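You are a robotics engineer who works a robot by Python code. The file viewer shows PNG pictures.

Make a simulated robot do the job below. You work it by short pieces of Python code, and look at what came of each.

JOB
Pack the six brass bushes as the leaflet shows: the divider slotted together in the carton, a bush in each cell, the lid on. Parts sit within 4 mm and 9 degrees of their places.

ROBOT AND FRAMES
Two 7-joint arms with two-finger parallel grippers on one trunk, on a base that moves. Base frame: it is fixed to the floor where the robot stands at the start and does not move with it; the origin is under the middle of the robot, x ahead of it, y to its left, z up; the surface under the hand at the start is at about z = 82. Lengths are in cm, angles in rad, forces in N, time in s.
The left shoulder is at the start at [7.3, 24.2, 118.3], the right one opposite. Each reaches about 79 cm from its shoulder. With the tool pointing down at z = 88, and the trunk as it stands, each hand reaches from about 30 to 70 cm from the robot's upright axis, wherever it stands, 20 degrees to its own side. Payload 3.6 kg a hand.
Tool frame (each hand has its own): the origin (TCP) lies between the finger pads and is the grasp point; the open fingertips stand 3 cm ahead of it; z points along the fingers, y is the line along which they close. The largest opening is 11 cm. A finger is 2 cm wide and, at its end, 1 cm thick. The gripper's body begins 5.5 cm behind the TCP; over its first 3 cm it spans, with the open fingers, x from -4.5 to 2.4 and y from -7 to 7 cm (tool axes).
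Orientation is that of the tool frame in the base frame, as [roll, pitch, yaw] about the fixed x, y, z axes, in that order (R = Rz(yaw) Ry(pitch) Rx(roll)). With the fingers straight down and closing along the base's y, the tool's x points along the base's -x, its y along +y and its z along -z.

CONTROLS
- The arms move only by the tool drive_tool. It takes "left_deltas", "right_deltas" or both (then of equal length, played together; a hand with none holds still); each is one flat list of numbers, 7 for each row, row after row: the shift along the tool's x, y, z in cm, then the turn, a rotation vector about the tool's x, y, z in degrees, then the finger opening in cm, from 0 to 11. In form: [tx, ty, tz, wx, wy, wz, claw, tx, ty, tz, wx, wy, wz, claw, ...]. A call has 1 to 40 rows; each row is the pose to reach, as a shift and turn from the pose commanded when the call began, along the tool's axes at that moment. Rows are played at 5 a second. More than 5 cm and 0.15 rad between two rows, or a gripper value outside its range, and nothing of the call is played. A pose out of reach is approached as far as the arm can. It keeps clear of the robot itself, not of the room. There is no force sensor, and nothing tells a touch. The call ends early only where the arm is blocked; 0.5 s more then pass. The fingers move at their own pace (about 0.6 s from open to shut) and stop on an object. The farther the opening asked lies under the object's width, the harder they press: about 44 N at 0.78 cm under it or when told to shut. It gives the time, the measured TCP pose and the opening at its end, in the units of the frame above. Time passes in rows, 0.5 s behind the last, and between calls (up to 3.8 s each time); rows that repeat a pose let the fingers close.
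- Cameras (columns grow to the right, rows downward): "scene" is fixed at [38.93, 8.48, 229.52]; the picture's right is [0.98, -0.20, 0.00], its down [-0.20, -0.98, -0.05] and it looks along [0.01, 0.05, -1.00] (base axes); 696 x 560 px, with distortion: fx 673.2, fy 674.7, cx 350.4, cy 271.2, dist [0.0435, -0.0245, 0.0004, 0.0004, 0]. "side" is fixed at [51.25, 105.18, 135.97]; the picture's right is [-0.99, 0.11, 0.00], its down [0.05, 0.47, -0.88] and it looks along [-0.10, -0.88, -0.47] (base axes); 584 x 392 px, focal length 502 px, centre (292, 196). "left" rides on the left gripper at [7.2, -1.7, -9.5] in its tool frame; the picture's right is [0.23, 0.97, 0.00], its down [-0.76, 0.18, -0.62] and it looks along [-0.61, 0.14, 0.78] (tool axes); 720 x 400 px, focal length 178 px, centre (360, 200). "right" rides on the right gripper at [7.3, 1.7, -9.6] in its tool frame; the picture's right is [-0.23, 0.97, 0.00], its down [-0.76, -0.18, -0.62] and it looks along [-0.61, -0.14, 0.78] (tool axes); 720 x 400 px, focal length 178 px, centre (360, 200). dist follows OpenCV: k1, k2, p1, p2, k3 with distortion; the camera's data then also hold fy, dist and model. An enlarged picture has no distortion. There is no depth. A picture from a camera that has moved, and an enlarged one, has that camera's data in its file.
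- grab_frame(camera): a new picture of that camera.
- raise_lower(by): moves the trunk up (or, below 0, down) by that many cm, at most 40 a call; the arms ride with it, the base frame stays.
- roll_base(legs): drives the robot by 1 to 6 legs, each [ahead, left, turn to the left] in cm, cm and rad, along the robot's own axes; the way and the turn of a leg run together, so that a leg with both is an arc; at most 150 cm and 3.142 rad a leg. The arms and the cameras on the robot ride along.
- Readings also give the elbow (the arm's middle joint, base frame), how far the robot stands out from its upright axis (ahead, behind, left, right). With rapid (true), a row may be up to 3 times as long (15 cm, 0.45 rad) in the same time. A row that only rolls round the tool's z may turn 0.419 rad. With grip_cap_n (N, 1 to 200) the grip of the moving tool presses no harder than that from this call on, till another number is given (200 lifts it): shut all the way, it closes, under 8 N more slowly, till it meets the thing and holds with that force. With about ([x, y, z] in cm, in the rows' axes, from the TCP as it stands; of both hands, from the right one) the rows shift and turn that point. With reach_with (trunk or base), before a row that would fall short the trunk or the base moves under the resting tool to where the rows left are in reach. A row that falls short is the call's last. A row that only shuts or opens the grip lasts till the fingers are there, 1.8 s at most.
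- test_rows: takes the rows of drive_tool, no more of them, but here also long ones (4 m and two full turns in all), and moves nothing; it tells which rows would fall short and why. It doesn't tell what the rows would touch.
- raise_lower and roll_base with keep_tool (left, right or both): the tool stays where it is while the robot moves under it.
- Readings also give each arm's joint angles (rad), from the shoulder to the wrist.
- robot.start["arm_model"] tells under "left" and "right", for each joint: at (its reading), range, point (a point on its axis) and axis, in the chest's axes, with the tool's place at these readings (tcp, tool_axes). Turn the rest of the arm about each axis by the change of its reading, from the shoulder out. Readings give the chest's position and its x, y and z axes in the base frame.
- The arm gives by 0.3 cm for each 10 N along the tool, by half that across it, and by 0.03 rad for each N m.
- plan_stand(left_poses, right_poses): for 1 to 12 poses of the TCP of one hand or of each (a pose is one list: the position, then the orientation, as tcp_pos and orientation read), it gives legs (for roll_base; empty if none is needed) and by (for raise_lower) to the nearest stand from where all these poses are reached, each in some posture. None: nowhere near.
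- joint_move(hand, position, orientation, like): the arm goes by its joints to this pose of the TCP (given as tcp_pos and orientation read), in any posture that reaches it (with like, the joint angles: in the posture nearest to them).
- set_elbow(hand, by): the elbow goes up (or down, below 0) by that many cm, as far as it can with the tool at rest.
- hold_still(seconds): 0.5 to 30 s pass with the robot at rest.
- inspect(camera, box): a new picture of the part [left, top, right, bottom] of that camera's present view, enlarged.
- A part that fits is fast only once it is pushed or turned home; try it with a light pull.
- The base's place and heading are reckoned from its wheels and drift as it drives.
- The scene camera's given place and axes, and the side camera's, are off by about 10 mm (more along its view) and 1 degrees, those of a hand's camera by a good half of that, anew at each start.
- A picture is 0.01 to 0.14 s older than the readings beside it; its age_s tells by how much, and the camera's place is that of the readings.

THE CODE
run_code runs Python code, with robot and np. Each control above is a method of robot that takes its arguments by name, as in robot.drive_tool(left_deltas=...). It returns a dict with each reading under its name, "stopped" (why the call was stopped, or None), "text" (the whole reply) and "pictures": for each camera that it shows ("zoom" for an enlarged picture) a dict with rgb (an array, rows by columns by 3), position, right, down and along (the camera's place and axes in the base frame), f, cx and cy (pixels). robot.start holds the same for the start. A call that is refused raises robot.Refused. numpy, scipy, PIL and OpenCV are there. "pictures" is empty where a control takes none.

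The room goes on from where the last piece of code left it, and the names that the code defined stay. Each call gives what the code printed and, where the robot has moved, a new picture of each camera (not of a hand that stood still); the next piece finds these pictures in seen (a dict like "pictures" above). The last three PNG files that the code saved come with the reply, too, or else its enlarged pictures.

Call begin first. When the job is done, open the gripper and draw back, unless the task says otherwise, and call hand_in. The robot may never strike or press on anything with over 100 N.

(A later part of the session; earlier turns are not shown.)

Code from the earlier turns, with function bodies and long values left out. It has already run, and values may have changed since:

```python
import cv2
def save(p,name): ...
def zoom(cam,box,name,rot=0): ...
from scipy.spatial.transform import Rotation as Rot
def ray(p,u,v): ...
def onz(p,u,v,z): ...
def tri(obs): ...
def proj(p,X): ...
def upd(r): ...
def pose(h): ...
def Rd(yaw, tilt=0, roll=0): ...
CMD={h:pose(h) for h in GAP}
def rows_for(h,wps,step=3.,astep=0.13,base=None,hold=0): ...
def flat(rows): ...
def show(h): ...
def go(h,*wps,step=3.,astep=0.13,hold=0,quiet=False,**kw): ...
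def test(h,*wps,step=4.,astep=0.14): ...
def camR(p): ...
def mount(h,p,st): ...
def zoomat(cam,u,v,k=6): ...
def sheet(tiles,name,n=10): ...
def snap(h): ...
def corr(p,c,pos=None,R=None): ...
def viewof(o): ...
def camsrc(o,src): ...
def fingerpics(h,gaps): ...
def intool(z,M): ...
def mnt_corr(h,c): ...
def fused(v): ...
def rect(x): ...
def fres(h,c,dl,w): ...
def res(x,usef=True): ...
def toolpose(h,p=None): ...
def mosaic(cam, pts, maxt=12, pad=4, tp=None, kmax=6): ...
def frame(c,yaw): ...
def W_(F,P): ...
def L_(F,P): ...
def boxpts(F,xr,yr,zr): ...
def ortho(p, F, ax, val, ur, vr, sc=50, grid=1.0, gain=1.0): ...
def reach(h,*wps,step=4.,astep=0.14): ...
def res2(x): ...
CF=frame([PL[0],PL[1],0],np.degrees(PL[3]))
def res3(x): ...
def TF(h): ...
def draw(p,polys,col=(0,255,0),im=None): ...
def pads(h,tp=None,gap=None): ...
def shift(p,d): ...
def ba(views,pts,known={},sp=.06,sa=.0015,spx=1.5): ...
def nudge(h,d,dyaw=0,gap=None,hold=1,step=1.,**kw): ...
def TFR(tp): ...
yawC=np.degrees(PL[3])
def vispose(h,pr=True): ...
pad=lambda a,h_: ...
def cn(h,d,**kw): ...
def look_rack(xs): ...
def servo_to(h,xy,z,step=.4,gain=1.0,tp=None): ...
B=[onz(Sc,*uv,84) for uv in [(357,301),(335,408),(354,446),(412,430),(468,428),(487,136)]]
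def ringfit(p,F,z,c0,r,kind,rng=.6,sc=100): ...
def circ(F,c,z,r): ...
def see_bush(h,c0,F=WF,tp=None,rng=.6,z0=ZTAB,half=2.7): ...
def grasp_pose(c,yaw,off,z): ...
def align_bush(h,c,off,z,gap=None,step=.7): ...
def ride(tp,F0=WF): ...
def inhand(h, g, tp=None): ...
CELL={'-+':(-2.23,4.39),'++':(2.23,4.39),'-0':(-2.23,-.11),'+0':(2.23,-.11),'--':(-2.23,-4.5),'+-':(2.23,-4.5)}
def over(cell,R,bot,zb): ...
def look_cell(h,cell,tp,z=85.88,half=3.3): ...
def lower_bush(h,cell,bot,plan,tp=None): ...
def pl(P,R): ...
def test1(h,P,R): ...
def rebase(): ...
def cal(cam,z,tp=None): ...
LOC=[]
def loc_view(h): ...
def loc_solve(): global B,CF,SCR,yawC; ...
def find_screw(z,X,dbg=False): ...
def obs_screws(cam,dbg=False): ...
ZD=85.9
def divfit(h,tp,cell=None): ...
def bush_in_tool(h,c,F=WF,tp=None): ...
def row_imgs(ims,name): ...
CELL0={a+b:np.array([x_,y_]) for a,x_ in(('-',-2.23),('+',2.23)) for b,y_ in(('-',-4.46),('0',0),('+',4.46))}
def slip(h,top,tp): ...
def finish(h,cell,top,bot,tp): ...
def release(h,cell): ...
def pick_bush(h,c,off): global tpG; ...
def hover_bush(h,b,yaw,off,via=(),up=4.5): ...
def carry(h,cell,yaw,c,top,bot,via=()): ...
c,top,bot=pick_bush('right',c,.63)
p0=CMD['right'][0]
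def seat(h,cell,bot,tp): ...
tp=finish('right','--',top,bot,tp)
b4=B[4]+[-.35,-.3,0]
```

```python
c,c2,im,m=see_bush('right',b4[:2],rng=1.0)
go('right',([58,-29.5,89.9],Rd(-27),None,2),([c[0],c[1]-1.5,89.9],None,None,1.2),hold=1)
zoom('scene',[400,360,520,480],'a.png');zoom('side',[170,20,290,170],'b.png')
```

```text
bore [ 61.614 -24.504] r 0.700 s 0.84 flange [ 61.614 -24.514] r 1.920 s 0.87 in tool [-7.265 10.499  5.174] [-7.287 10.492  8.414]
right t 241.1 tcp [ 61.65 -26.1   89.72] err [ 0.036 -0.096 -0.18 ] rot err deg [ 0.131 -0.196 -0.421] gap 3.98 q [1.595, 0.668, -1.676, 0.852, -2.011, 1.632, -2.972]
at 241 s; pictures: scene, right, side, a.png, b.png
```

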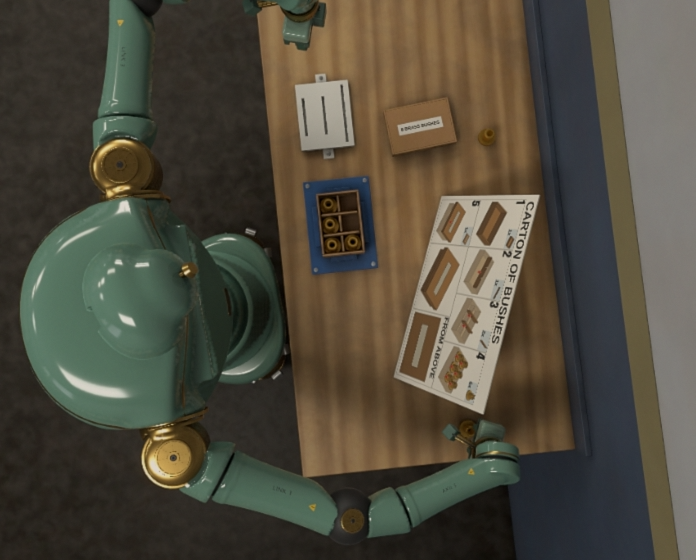

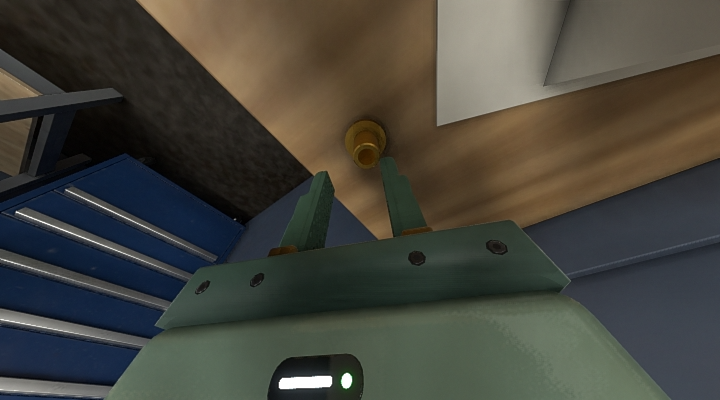

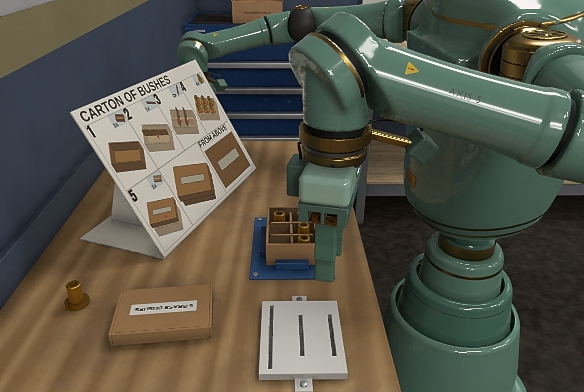

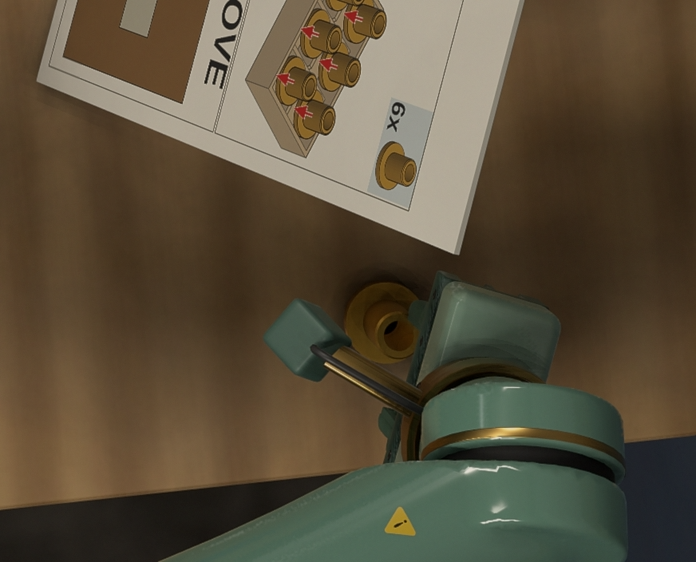

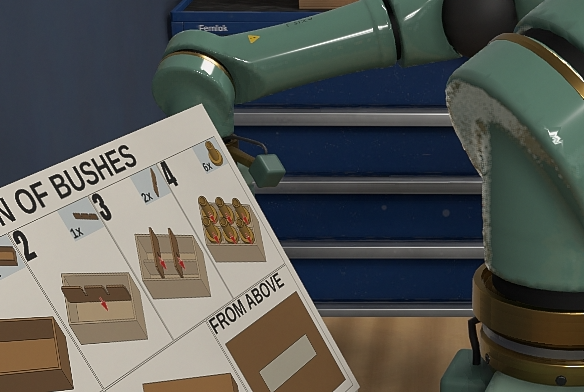

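```python
go('right',([c[0],c[1],89.8],Rd(-30),None,.8),hold=1)
c,top,bot=pick_bush('right',c,0)
p0=CMD['right'][0]
tp=carry('right','+0',0,c,top,bot,via=[(p0+[0,0,.6],None,None,.6),([58,-27,89.6],None,None,1.2),([48,-26,90.5],),([39,-22,93],),([38,5,96],Rd(-10))])
```

```text
right t 242.0 tcp [ 61.74 -24.62  89.5 ] err [ 0.126 -0.116 -0.3  ] rot err deg [ 0.207 -0.054 -0.114] gap 3.98 q [1.593, 0.66, -1.672, 0.885, -2.021, 1.632, -2.88]
   top [ 0.25  -0.186  3.78 ] bottom [ 0.234 -0.205  7.68 ] r 0.695 1.907 s 0.86 1.06
   top [-0.094 -0.074  2.383] bottom [-0.113 -0.097  6.283] r 0.700 1.917 s 0.83 0.81
   top [-0.008  0.057  2.484] bottom [-0.023  0.037  6.384] r 0.700 1.917 s 0.81 0.79
right t 245.6 tcp [ 61.44 -24.75  88.24] err [ 0.09  -0.105 -0.196] rot err deg [ 0.173  0.231 -0.057] gap 2.03 q [1.567, 0.658, -1.669, 0.881, -2.018, 1.606, -2.871]
   top [ 0.037 -0.015  2.461] bottom [ 0.013 -0.041  6.361] r 0.695 1.922 s 0.52 0.75
   top [ 0.037 -0.015  2.461] bottom [ 0.013 -0.041  6.361] r 0.695 1.922 s 0.52 0.63
right t 255.4 tcp [44.63 24.94 93.7 ] err [ 0.184 -0.147 -0.011] rot err deg [0.153 0.044 0.129] gap 2.03 q [1.655, -0.178, -1.669, 1.243, -2.152, 1.766, -2.18]
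vis [0, 2] shift [-0.008  0.077 -0.094] res [-0.1 -0.1  0.2 -0.1] | tcp in carton [ 2.377 -0.043 93.61 ] rot vs cmd [0.154 0.009 0.138] cmd [ 2.243  0.001 93.711]
   divider x 0.022 y -2.345 2.134  (s 177 107 157)
bore moved in hand by [ 0.   -0.01]
bottom [ 2.362 -0.067 87.249] cell [ 2.252 -0.103]
at 255 s; pictures: scene, right, side, a.png, b.png
```

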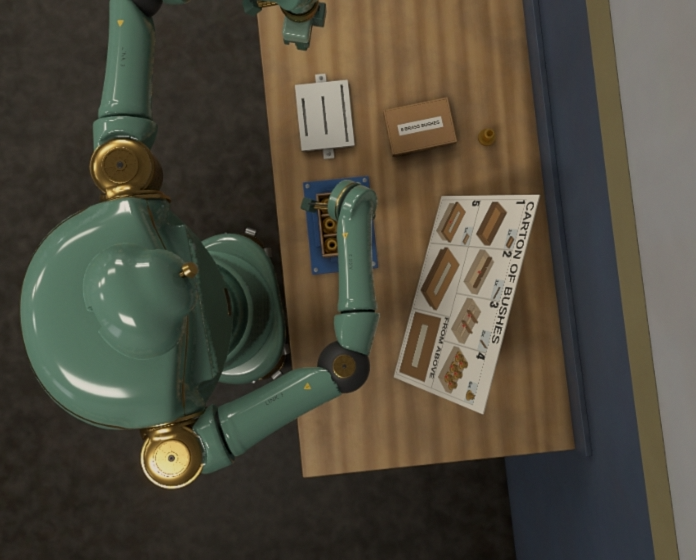

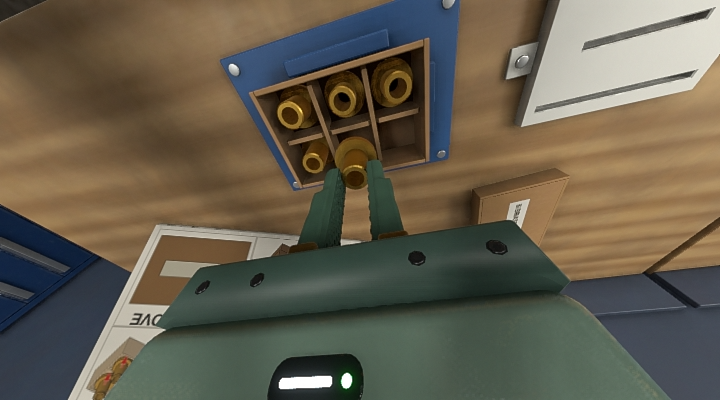

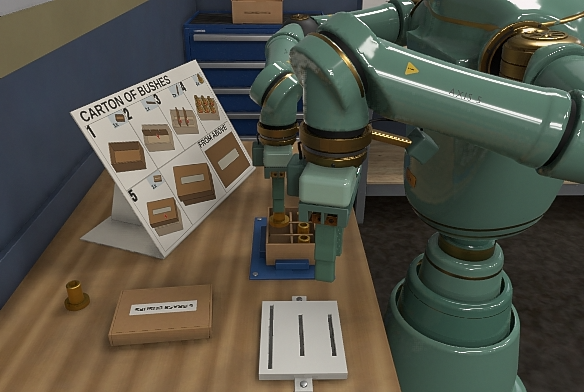

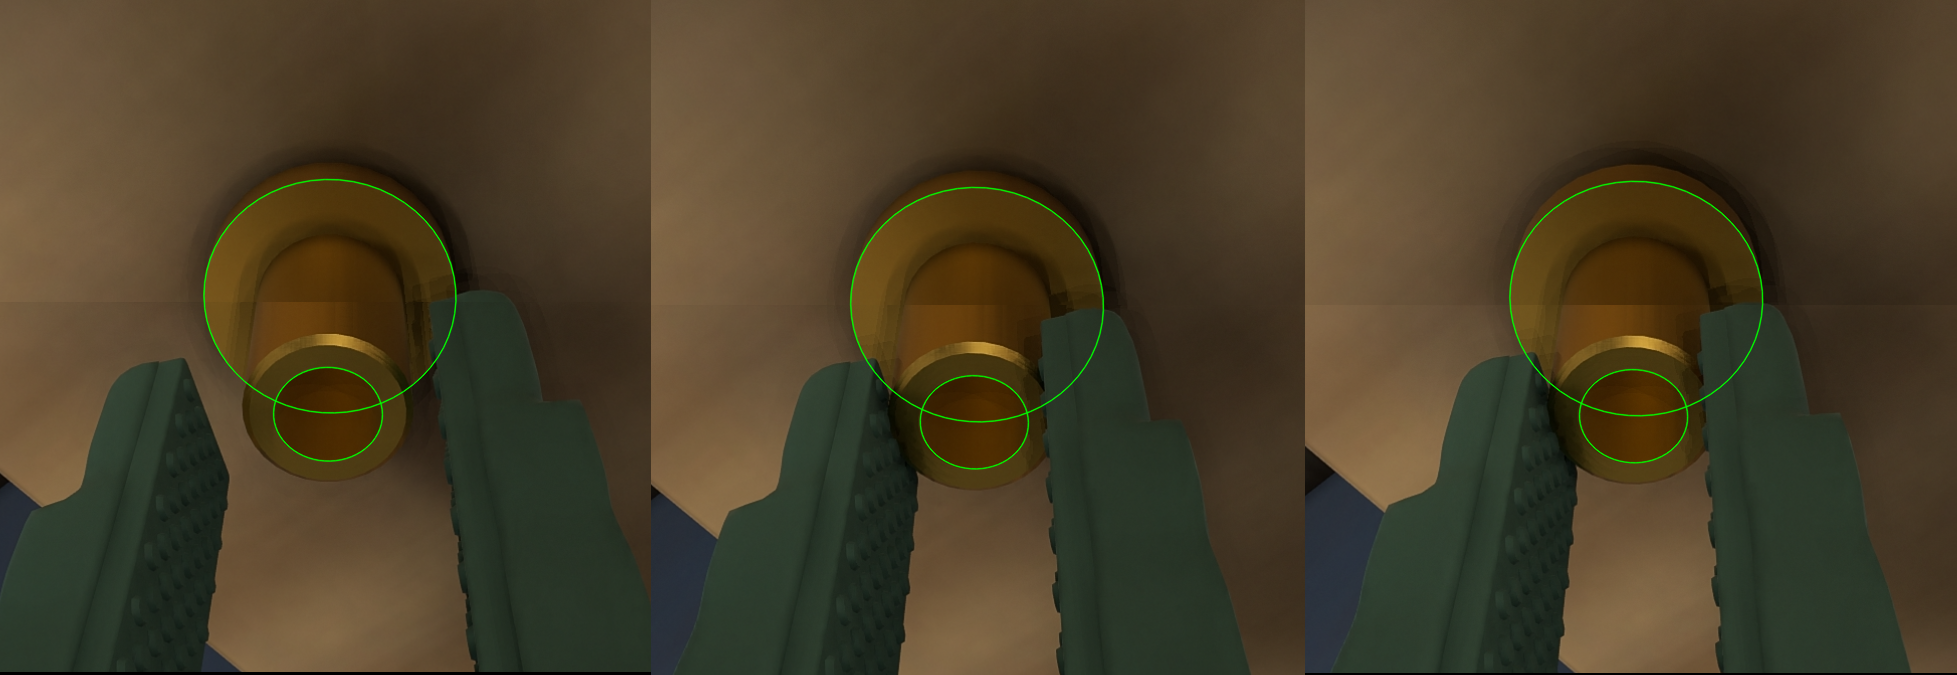

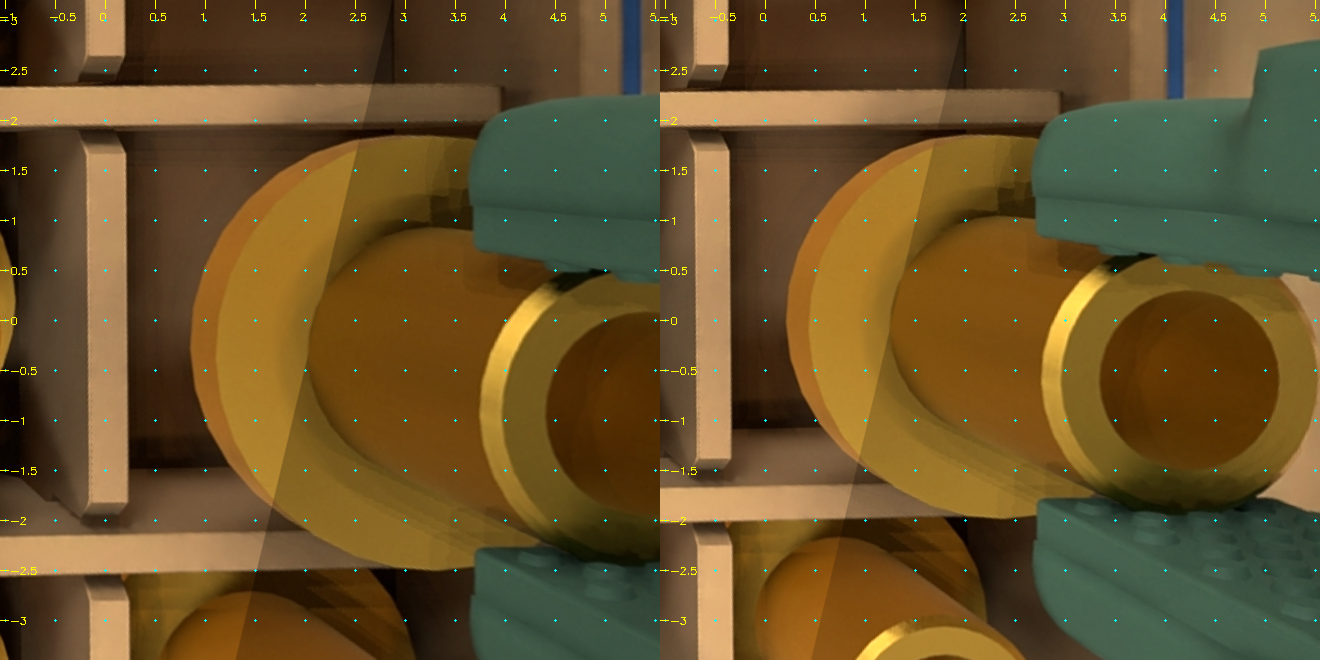

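```python
CELL['+0']=np.array([2.245,-.07])
tp=seat('right','+0',bot,tp);tp=finish('right','+0',top,bot,tp)
```

```text
aim z 87.20 bottom [ 2.232 -0.078 87.132] off [-0.013 -0.008] gap 2.03
aim z 86.25 bottom [ 2.232 -0.029 86.117] off [-0.013  0.041] gap 2.03
aim z 85.50 bottom [ 2.185 -0.068 85.406] off [-0.06   0.002] gap 2.03
bore moved in hand by [ 0.   -0.01]
aim z 83.80 bottom [ 2.252 -0.002 83.637] off [0.007 0.068] gap 2.03
aim z 83.05 bottom [ 2.287 -0.038 82.892] off [0.042 0.032] gap 2.03
aim z 82.65 bottom [ 2.245 -0.098 82.737] off [ 0.    -0.028] gap 2.03
bore moved in hand by [ 0.   -0.01]
at 262 s; pictures: scene, right, side, a.png
```

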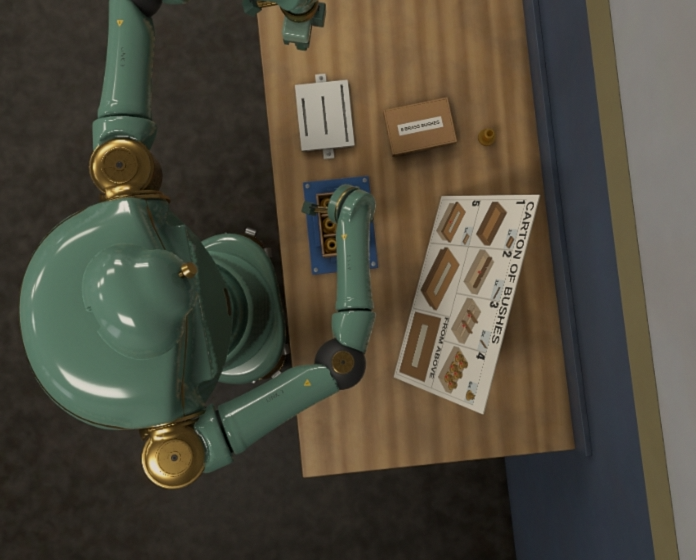

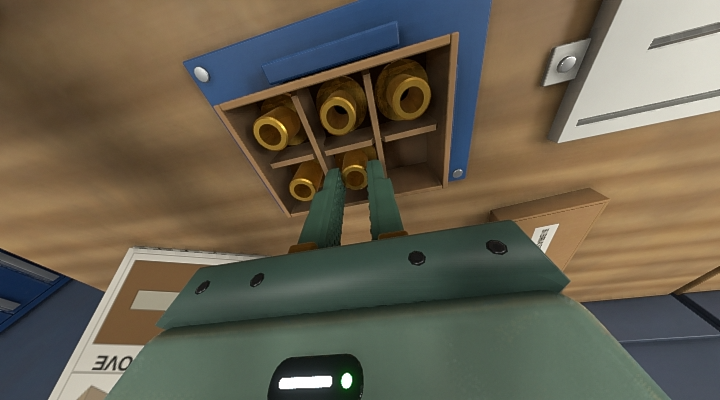

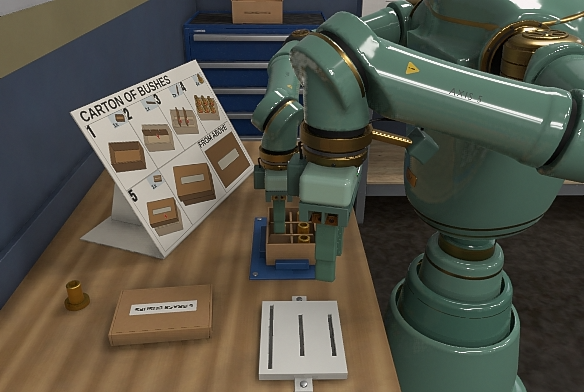

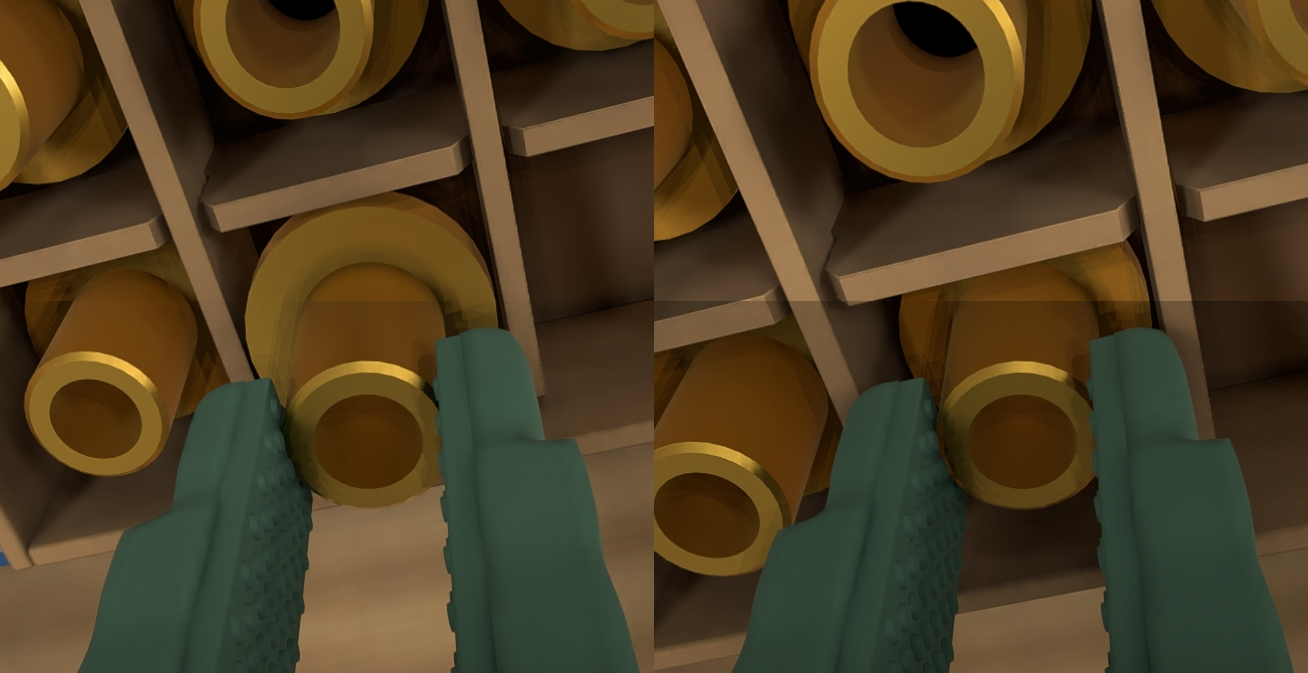

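```python
release('right','+0')
go('right',([40,15,100],None,6),([33,-8,110],Rd(-10)),quiet=True)
if reach('left',([23,68,102],Rd(-10))):
    go('left',([23,68,102],Rd(-10)),hold=1)
    p=robot.grab_frame(camera='left')['pictures']['left'];save(np.clip(cv2.resize(p['rgb'],None,fx=1.6,fy=1.6)*1.8,0,255).astype(np.uint8),'a.png')
b_now=np.array([-.12,13.0,0])
def asif(P,yaw,b,th):
    R=Rot.from_euler('z',-th,degrees=True).as_matrix();return R@(np.array(P,float)-[*b,0])+b_now,Rd(yaw-th)
for b,th in[((2,33),-35),((2,35),-45),((0,36),-50),((5,33),-35)]:
    print(b,th,[reach('left',asif([50,45,100],0,b,th),asif(P,y_,b,th)) for P,y_ in[([78.9,38.8,88.2],-5),([78.9,38.8,93],-5),(W_(CF,[2,4,89]),40)]])
```

```text
seated bore (array([2.175, 0.16 ]), np.float64(0.7), np.float64(1.0022374239736653))
left t 269.4 tcp [ 22.88  67.81 101.92] err [-0.12 -0.19 -0.08] rot err deg [ 0.033 -0.006  0.054] gap 3.99 q [1.665, 2.107, -1.456, 2.122, 2.274, -1.972, 0.494]
(2, 33) -35 [True, True, True]
left hand would fall short: row 13 (row 13: joint 7 at its end (1 is at the shoulder); short by 2.0 cm and 0.07 rad; another posture of the arm reaches the last pose; with reach_with the robot looks for a place from which the rows are in reach)
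(2, 35) -45 [True, True, False]
left hand would fall short: row 14 (row 14: joint 7 at its end (1 is at the shoulder); short by 1.0 cm and 0.035 rad; another posture of the arm reaches the last pose; with reach_with the robot looks for a place from which the rows are in reach)
(0, 36) -50 [True, True, False]
left hand would fall short: row 12 (row 12: joint 3, 7 at its end (1 is at the shoulder); short by 2.7 cm and 0.105 rad; another posture of the arm reaches the last pose; with reach_with the robot looks for a place from which the rows are in reach)
(5, 33) -35 [True, True, False]
at 269 s; pictures: scene, right, left, side, c.png, a.png
```

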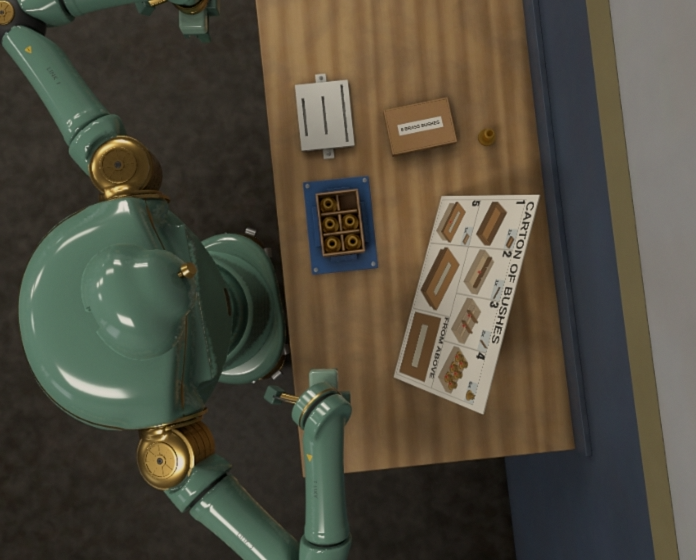

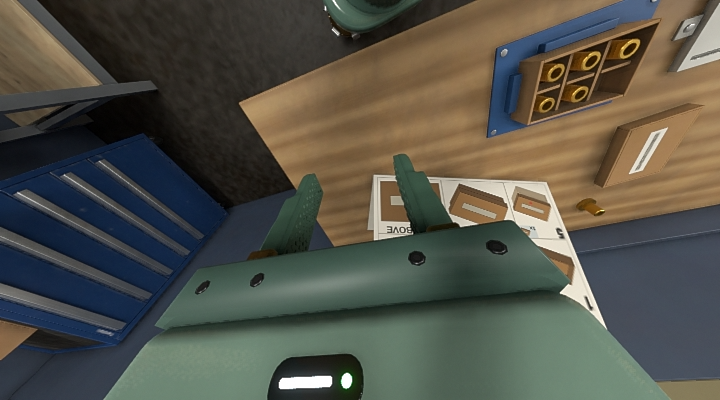

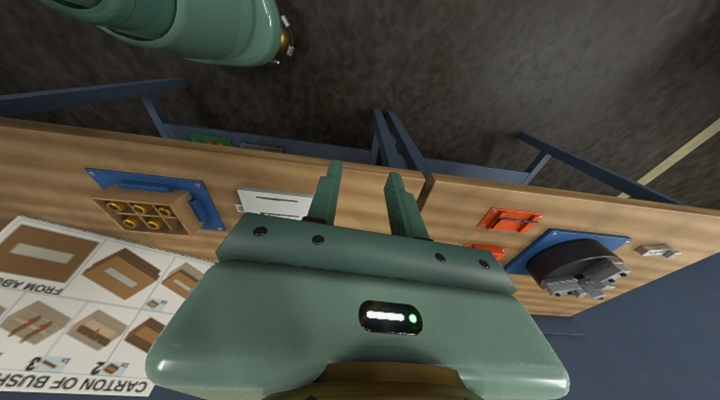

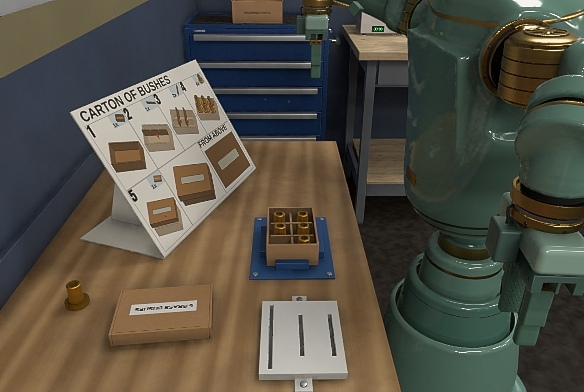

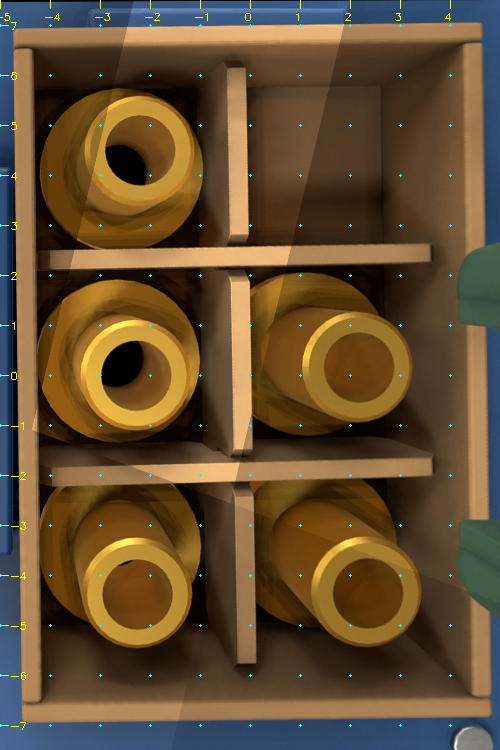

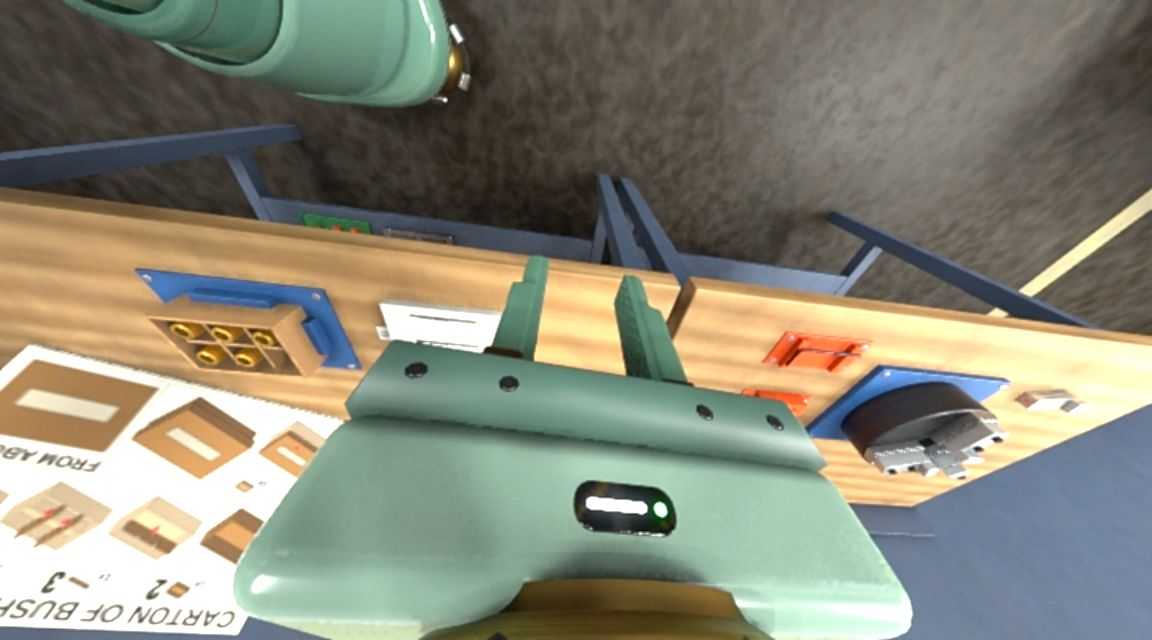

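```python
go('left',([36,50,106],Rd(0),9),quiet=True)
r=upd(robot.roll_base(legs=[[3.5,20,0],[0,0,-0.61]]));print(r['text']);rebase()
```

```text
t: 275.1
left_tcp_pos: [54.29, 41.83, 105.84]
left_orientation: [3.141, 0.0, 2.522]
left_finger_gap: 8.98
left_joint angles: [1.47, 1.44, -1.061, 2.224, 2.519, -2.26, 1.606]
left_elbow: [46.66, 68.99, 118.36]
right_tcp_pos: [18.34, -3.49, 110.07]
right_orientation: [-3.14, -0.003, 2.348]
right_finger_gap: 6.0
right_joint angles: [1.986, 0.983, -1.436, 2.368, -1.936, 2.115, -2.278]
right_elbow: [-3.24, -22.23, 123.87]
trunk travel left (down, up): [-30.0, 46.3]
robot x, y, heading: [3.49, 32.94, -0.621]
stands out: [41.1, 29.7, 61.7, 55.0]
chest position: [8.0, 29.58, 118.66]
chest axes: [[0.8034, -0.5767, -0.1481], [0.5831, 0.8124, -0.0003], [0.1205, -0.0861, 0.989]]
at 275 s; pictures: scene, right, left, side
```

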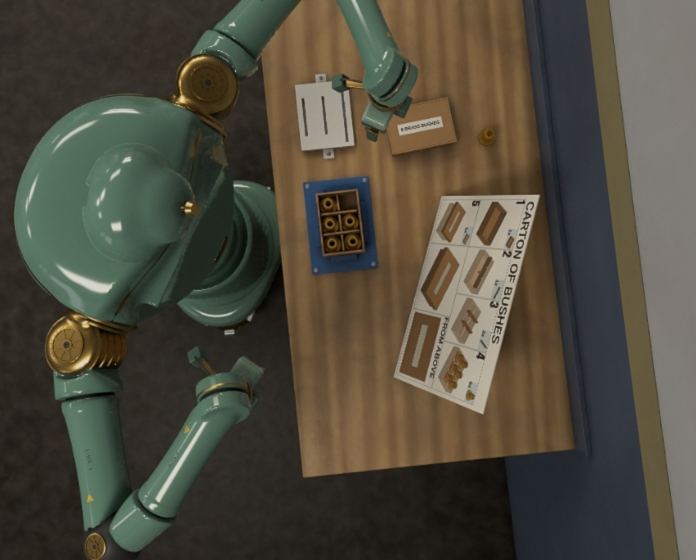

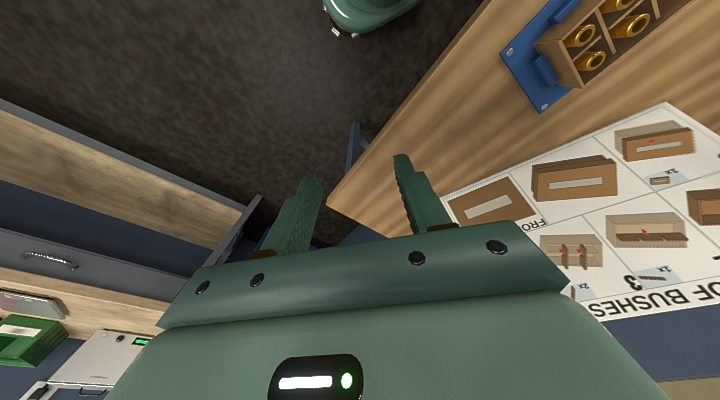

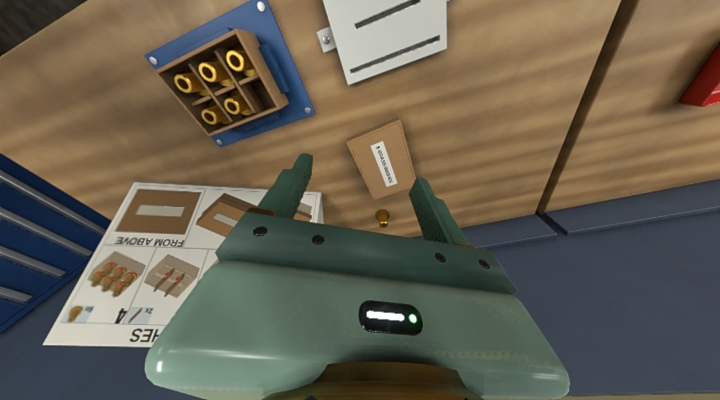

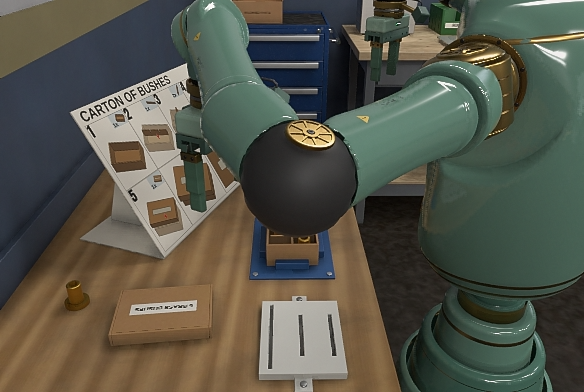

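```python
LOC.clear();loc_view('left');loc_solve()
for P,y_ in[([3,1,96],-40),([1,1,97],-95),([0,2,96],-135)]:
    w=(W_(CF,P),Rd(yawC+y_))
    if reach('left',w): go('left',w,hold=1);loc_view('left')
loc_solve()
tp=vispose('left');m=mosaic('left',boxpts(CF,(-5,5),(-7,7),(82.7,87)),tp=tp);divfit('left',tp)
save(np.hstack([ortho(m,CF,'z',z,(-5,5),(-7.5,7.5),sc=70,grid=.5,gain=1.3) for z in(ZD,86.8)]),'a.png')
```

```text
[0, 1, 2] drift [ 0.094 -0.914 -0.029] -0.45977681215193406 max res 0.5457248799728376
left t 277.3 tcp [45.25 25.28 96.17] err [-0.14   0.072  0.17 ] rot err deg [ 0.145 -0.065  0.188] gap 8.98 q [1.344, 0.831, -1.26, 2.234, 2.149, -2.173, 1.939]
[0, 2] left t 279.3 tcp [43.27 25.31 97.02] err [-0.129 -0.087  0.02 ] rot err deg [ 0.006  0.033 -0.045] gap 8.98 q [1.243, 0.78, -1.131, 2.29, 2.253, -2.354, 1.154]
[0, 1, 3] left t 280.8 tcp [42.36 26.47 96.01] err [-0.138 -0.017  0.01 ] rot err deg [-0.049 -0.264  0.077] gap 8.98 q [1.143, 0.782, -1.065, 2.347, 2.262, -2.436, 0.527]
[0, 1, 3] drift [-0.062 -0.829  0.007] -0.5649602738322695 max res 2.490253369326356
vis [0, 1, 3] shift [ 0.06  -0.007 -0.002] res [ 0.3 -0.3 -0.5  0.3  0.2  0. ] | tcp in carton [ 0.082  1.923 95.983] rot vs cmd [-0.084 -0.29  -0.026] cmd [ 0.16  1.93 96.  ]
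   divider x 0.058 y -2.038 2.445  (s 64 106 126)
at 281 s; pictures: scene, left, side, a.png
```

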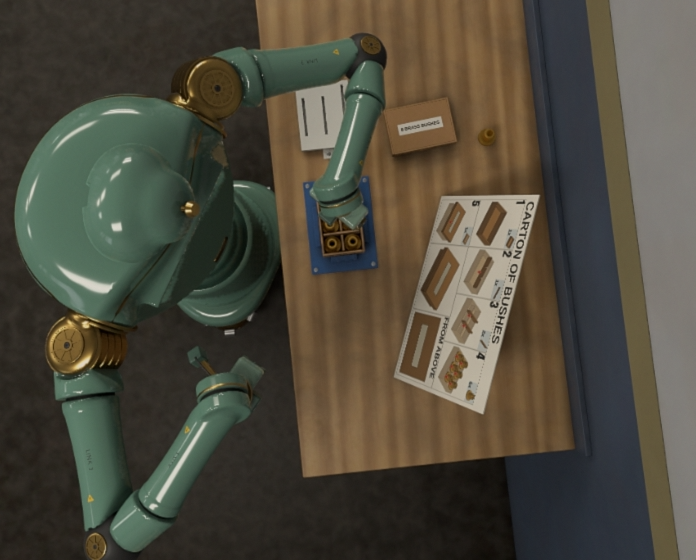

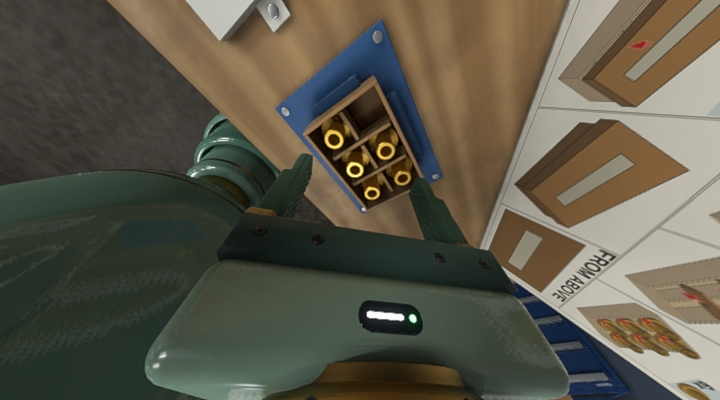

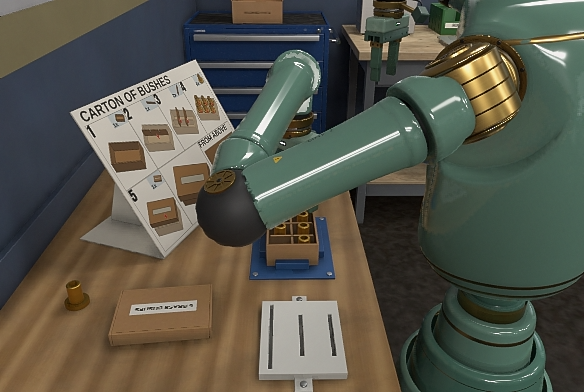

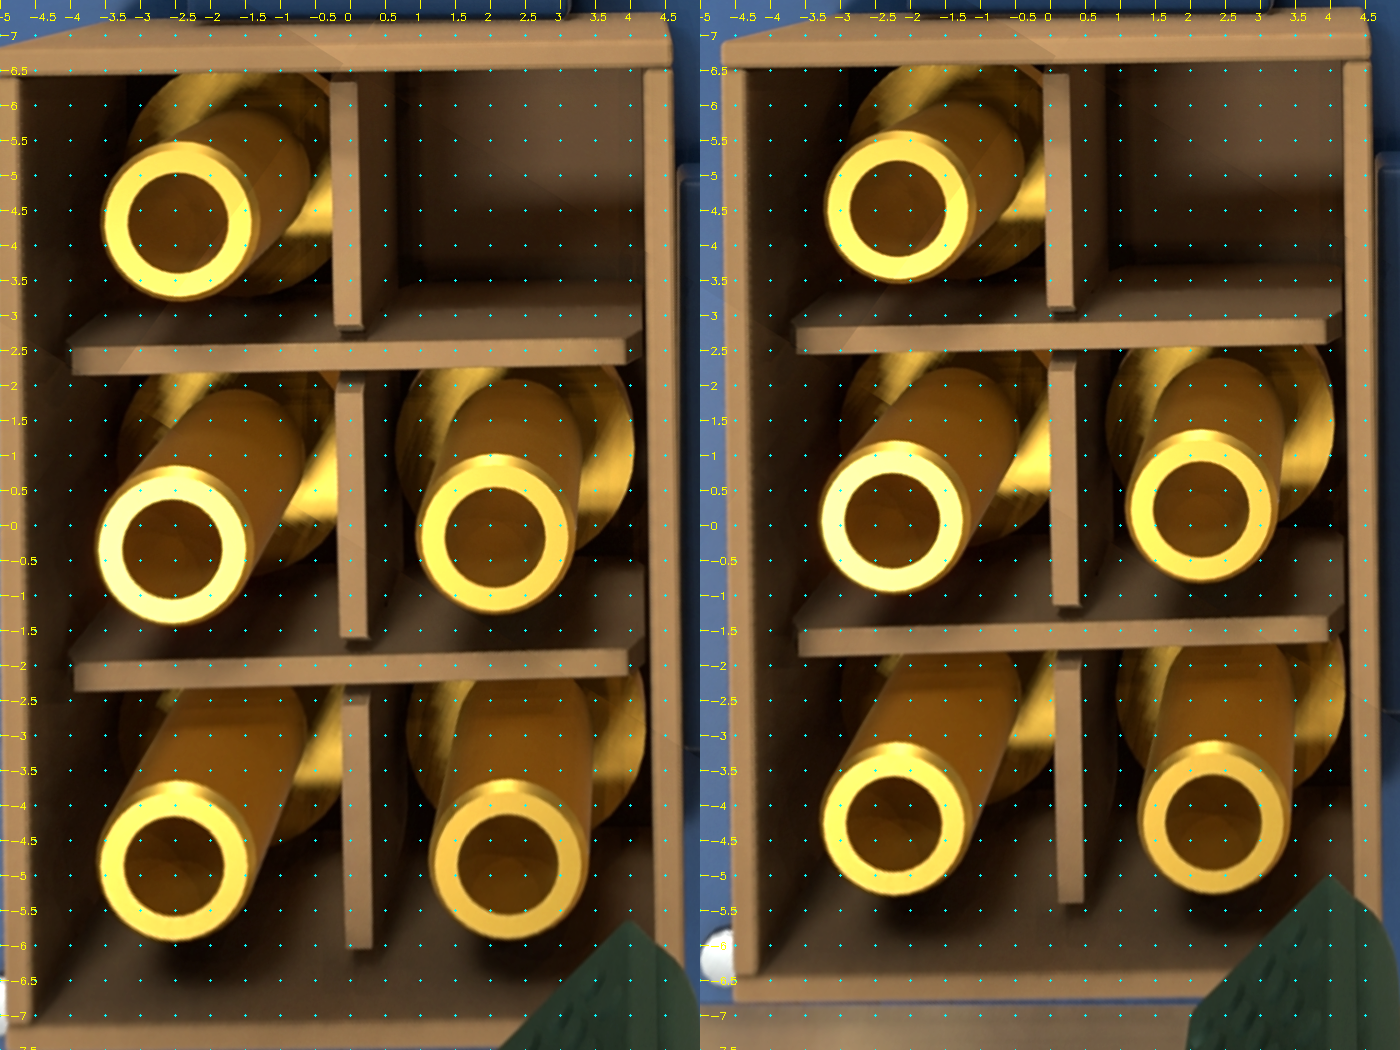

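```python
b5=B[5];print(b5,onz(cal('scene',robot.grab_frame(camera='scene')['pictures']['scene']),535,136,81.9))
go('left',([54,38,97],Rd(-40),4.0),quiet=True)
c=hover_bush('left',b5,-12,.63,via=[([68,39,94],Rd(-12))],up=1.5)
```

```text
[78.569 37.613 84.007] [89.688 35.771 81.9  ]
left t 286.9 tcp [79.17 37.33 90.52] err [-0.015 -0.152  0.02 ] rot err deg [ 0.11  -0.199 -0.009] gap 3.98 q [1.295, 0.777, -0.951, 0.85, 1.773, -1.951, 1.021]
bore [78.349 37.483] r 0.735 s 0.29 flange [78.639 37.433] r 1.895 s 0.68 in tool [0.731 0.018 4.675] [0.446 0.018 7.916]
at 287 s; pictures: scene, left, side, a.png
```

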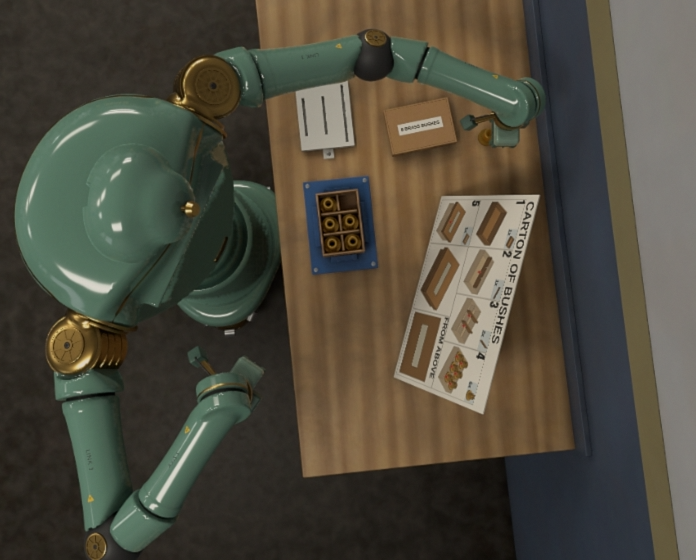

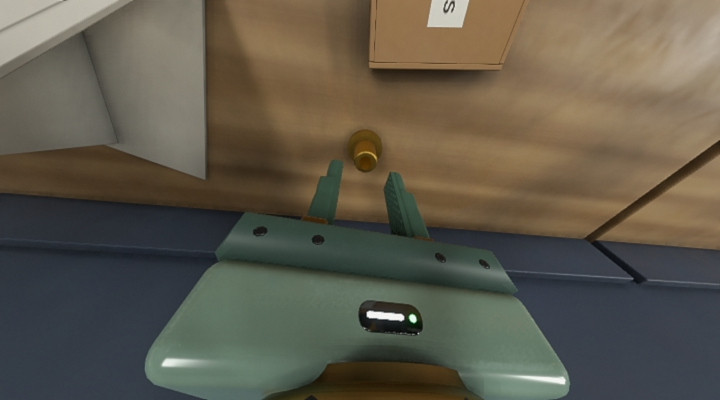

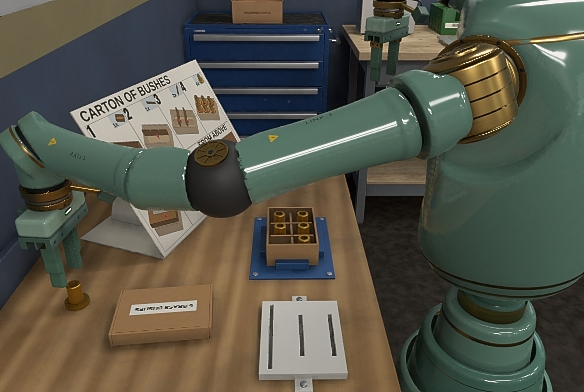

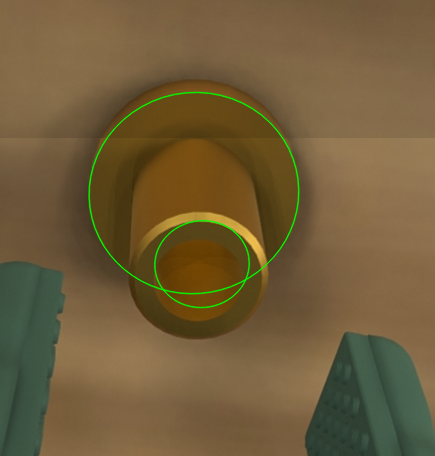

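```python
def ringfit(p,F,z,c0,r,kind,rng=.6,sc=100):
    half=r+rng+.25;im=ortho(p,F,'z',z,(c0[0]-half,c0[0]+half),(c0[1]-half,c0[1]+half),sc=sc,grid=0).astype(np.float32)
    im=cv2.GaussianBlur(im,(0,0),1.2);R_,G_,B_=im[...,0],im[...,1],im[...,2]
    ok=cv2.erode(((R_>G_*.98)&(R_>12)).astype(np.uint8),np.ones((9,9),np.uint8)).astype(np.float32)
    v=2.5*np.log((G_+8)/(R_+8))+.3*np.log(G_+8)
    gs=[(cv2.Sobel(c,cv2.CV_32F,1,0)*ok,cv2.Sobel(c,cv2.CV_32F,0,1)*ok) for c in([v] if kind=='bore' else [np.log(G_+8),np.log(B_+8)])]
    th=np.linspace(0,2*np.pi,120,endpoint=False);cs,sn=np.cos(th),np.sin(th)
    def score(cx,cy,rr):
        X=(cx[:,None]+rr*sc*cs).astype(np.float32);Y=(cy[:,None]+rr*sc*sn).astype(np.float32);t=0
        for gx,gy in gs:
            g=cv2.remap(gx,X,Y,cv2.INTER_LINEAR)*cs+cv2.remap(gy,X,Y,cv2.INTER_LINEAR)*sn
            t=t+(g if kind=='bore' else np.abs(g))
        return (np.sign(t)*np.sqrt(np.abs(t))).mean(1)
    n=half*sc;best=None
    g=np.arange(-rng*sc,rng*sc+1,2.);cx,cy=[a.ravel()+n for a in np.meshgrid(g,g)];s=score(cx,cy,r);i=s.argmax();c=(cx[i],cy[i])
    g=np.arange(-5,5.1,.5);dx,dy=[a.ravel() for a in np.meshgrid(g,g)]
    for rr in r+np.arange(-.04,.041,.005):
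        s=score(c[0]+dx,c[1]+dy,rr);i=s.argmax()
        if best is None or s[i]>best[0]: best=(s[i],c[0]+dx[i],c[1]+dy[i],rr)
    return np.array([c0[0]-half+best[1]/sc,c0[1]+half-best[2]/sc]),best[3],best[0]
c,c2,im,m=see_bush('left',c2);save(im,'a.png')
```

```text
Traceback (most recent call last):
  File "code70", line 22, in <module>
    c,c2,im,m=see_bush('left',c2);save(im,'a.png')
              ~~~~~~~~^^^^^^^^^^^
  File "code41", line 28, in see_bush
    m=mosaic(h,boxpts(F,(c0[0]-half,c0[0]+half),(c0[1]-half,c0[1]+half),(z0,z0+4.2)),tp=tp)
  File "code14", line 22, in mosaic
    out=np.zeros((sz[1],sz[0],3),np.uint8);gain=None
ValueError: negative dimensions are not allowed
at 287 s; pictures: none, as the robot has not moved
```

```python
c,c2,im,m=see_bush('left',[78.64,37.43]);save(im,'a.png')
```

```text
bore [78.64 37.43] r 0.710 s 0.73 flange [78.64 37.43] r 1.900 s 0.69 in tool [0.435 0.027 4.676] [0.444 0.015 7.916]
at 287 s; pictures: a.png
```

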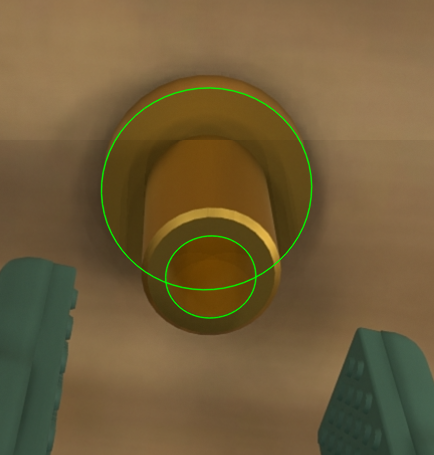

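```python
c,top,bot=pick_bush('left',c,.63)
p0=CMD['left'][0];CELL0['++']=np.array([2.17,4.67])
tp=carry('left','++',-135,c,top,bot,via=[(p0+[0,0,4.5],None,None,1.2),([66,39,95],Rd(-40)),([52,36,96],Rd(-110))])
```

```text
top [0.407 0.036 4.735] bottom [0.417 0.021 8.635] r 0.710 1.902 s 0.73 0.69
   top [ 0.623 -0.038  2.422] bottom [ 0.633 -0.044  6.322] r 0.715 1.907 s 0.81 0.65
left t 289.5 tcp [79.3  37.43 88.19] err [-0.119 -0.047  0.024] rot err deg [0.281 0.058 0.106] gap 2.14 q [1.272, 0.744, -0.948, 0.777, 1.726, -1.88, 0.948]
   top [0.661 0.018 2.465] bottom [ 0.664 -0.001  6.365] r 0.715 1.907 s 0.82 0.60
   top [0.661 0.018 2.465] bottom [0.665 0.005 6.365] r 0.710 1.907 s 0.87 0.62
left t 297.3 tcp [44.15 28.59 93.58] err [-0.096  0.031 -0.135] rot err deg [ 0.135 -0.111 -0.047] gap 2.14 q [1.056, 0.878, -1.04, 2.342, 2.129, -2.337, 0.344]
vis [0, 1, 3] shift [0.051 0.015 0.015] res [ 0.1  0.   0.3 -0.4 -0.3  0.2] | tcp in carton [ 1.647  4.162 93.681] rot vs cmd [ 0.185 -0.11  -0.015] cmd [ 1.7    4.161 93.715]
   divider x 0.047 y -2.121 2.451  (s 38 58 5)
bore moved in hand by [-0.015  0.   ]
bottom [ 2.128  4.653 87.319] cell [2.217 4.784]
at 297 s; pictures: scene, left, side, a.png, b.png
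```

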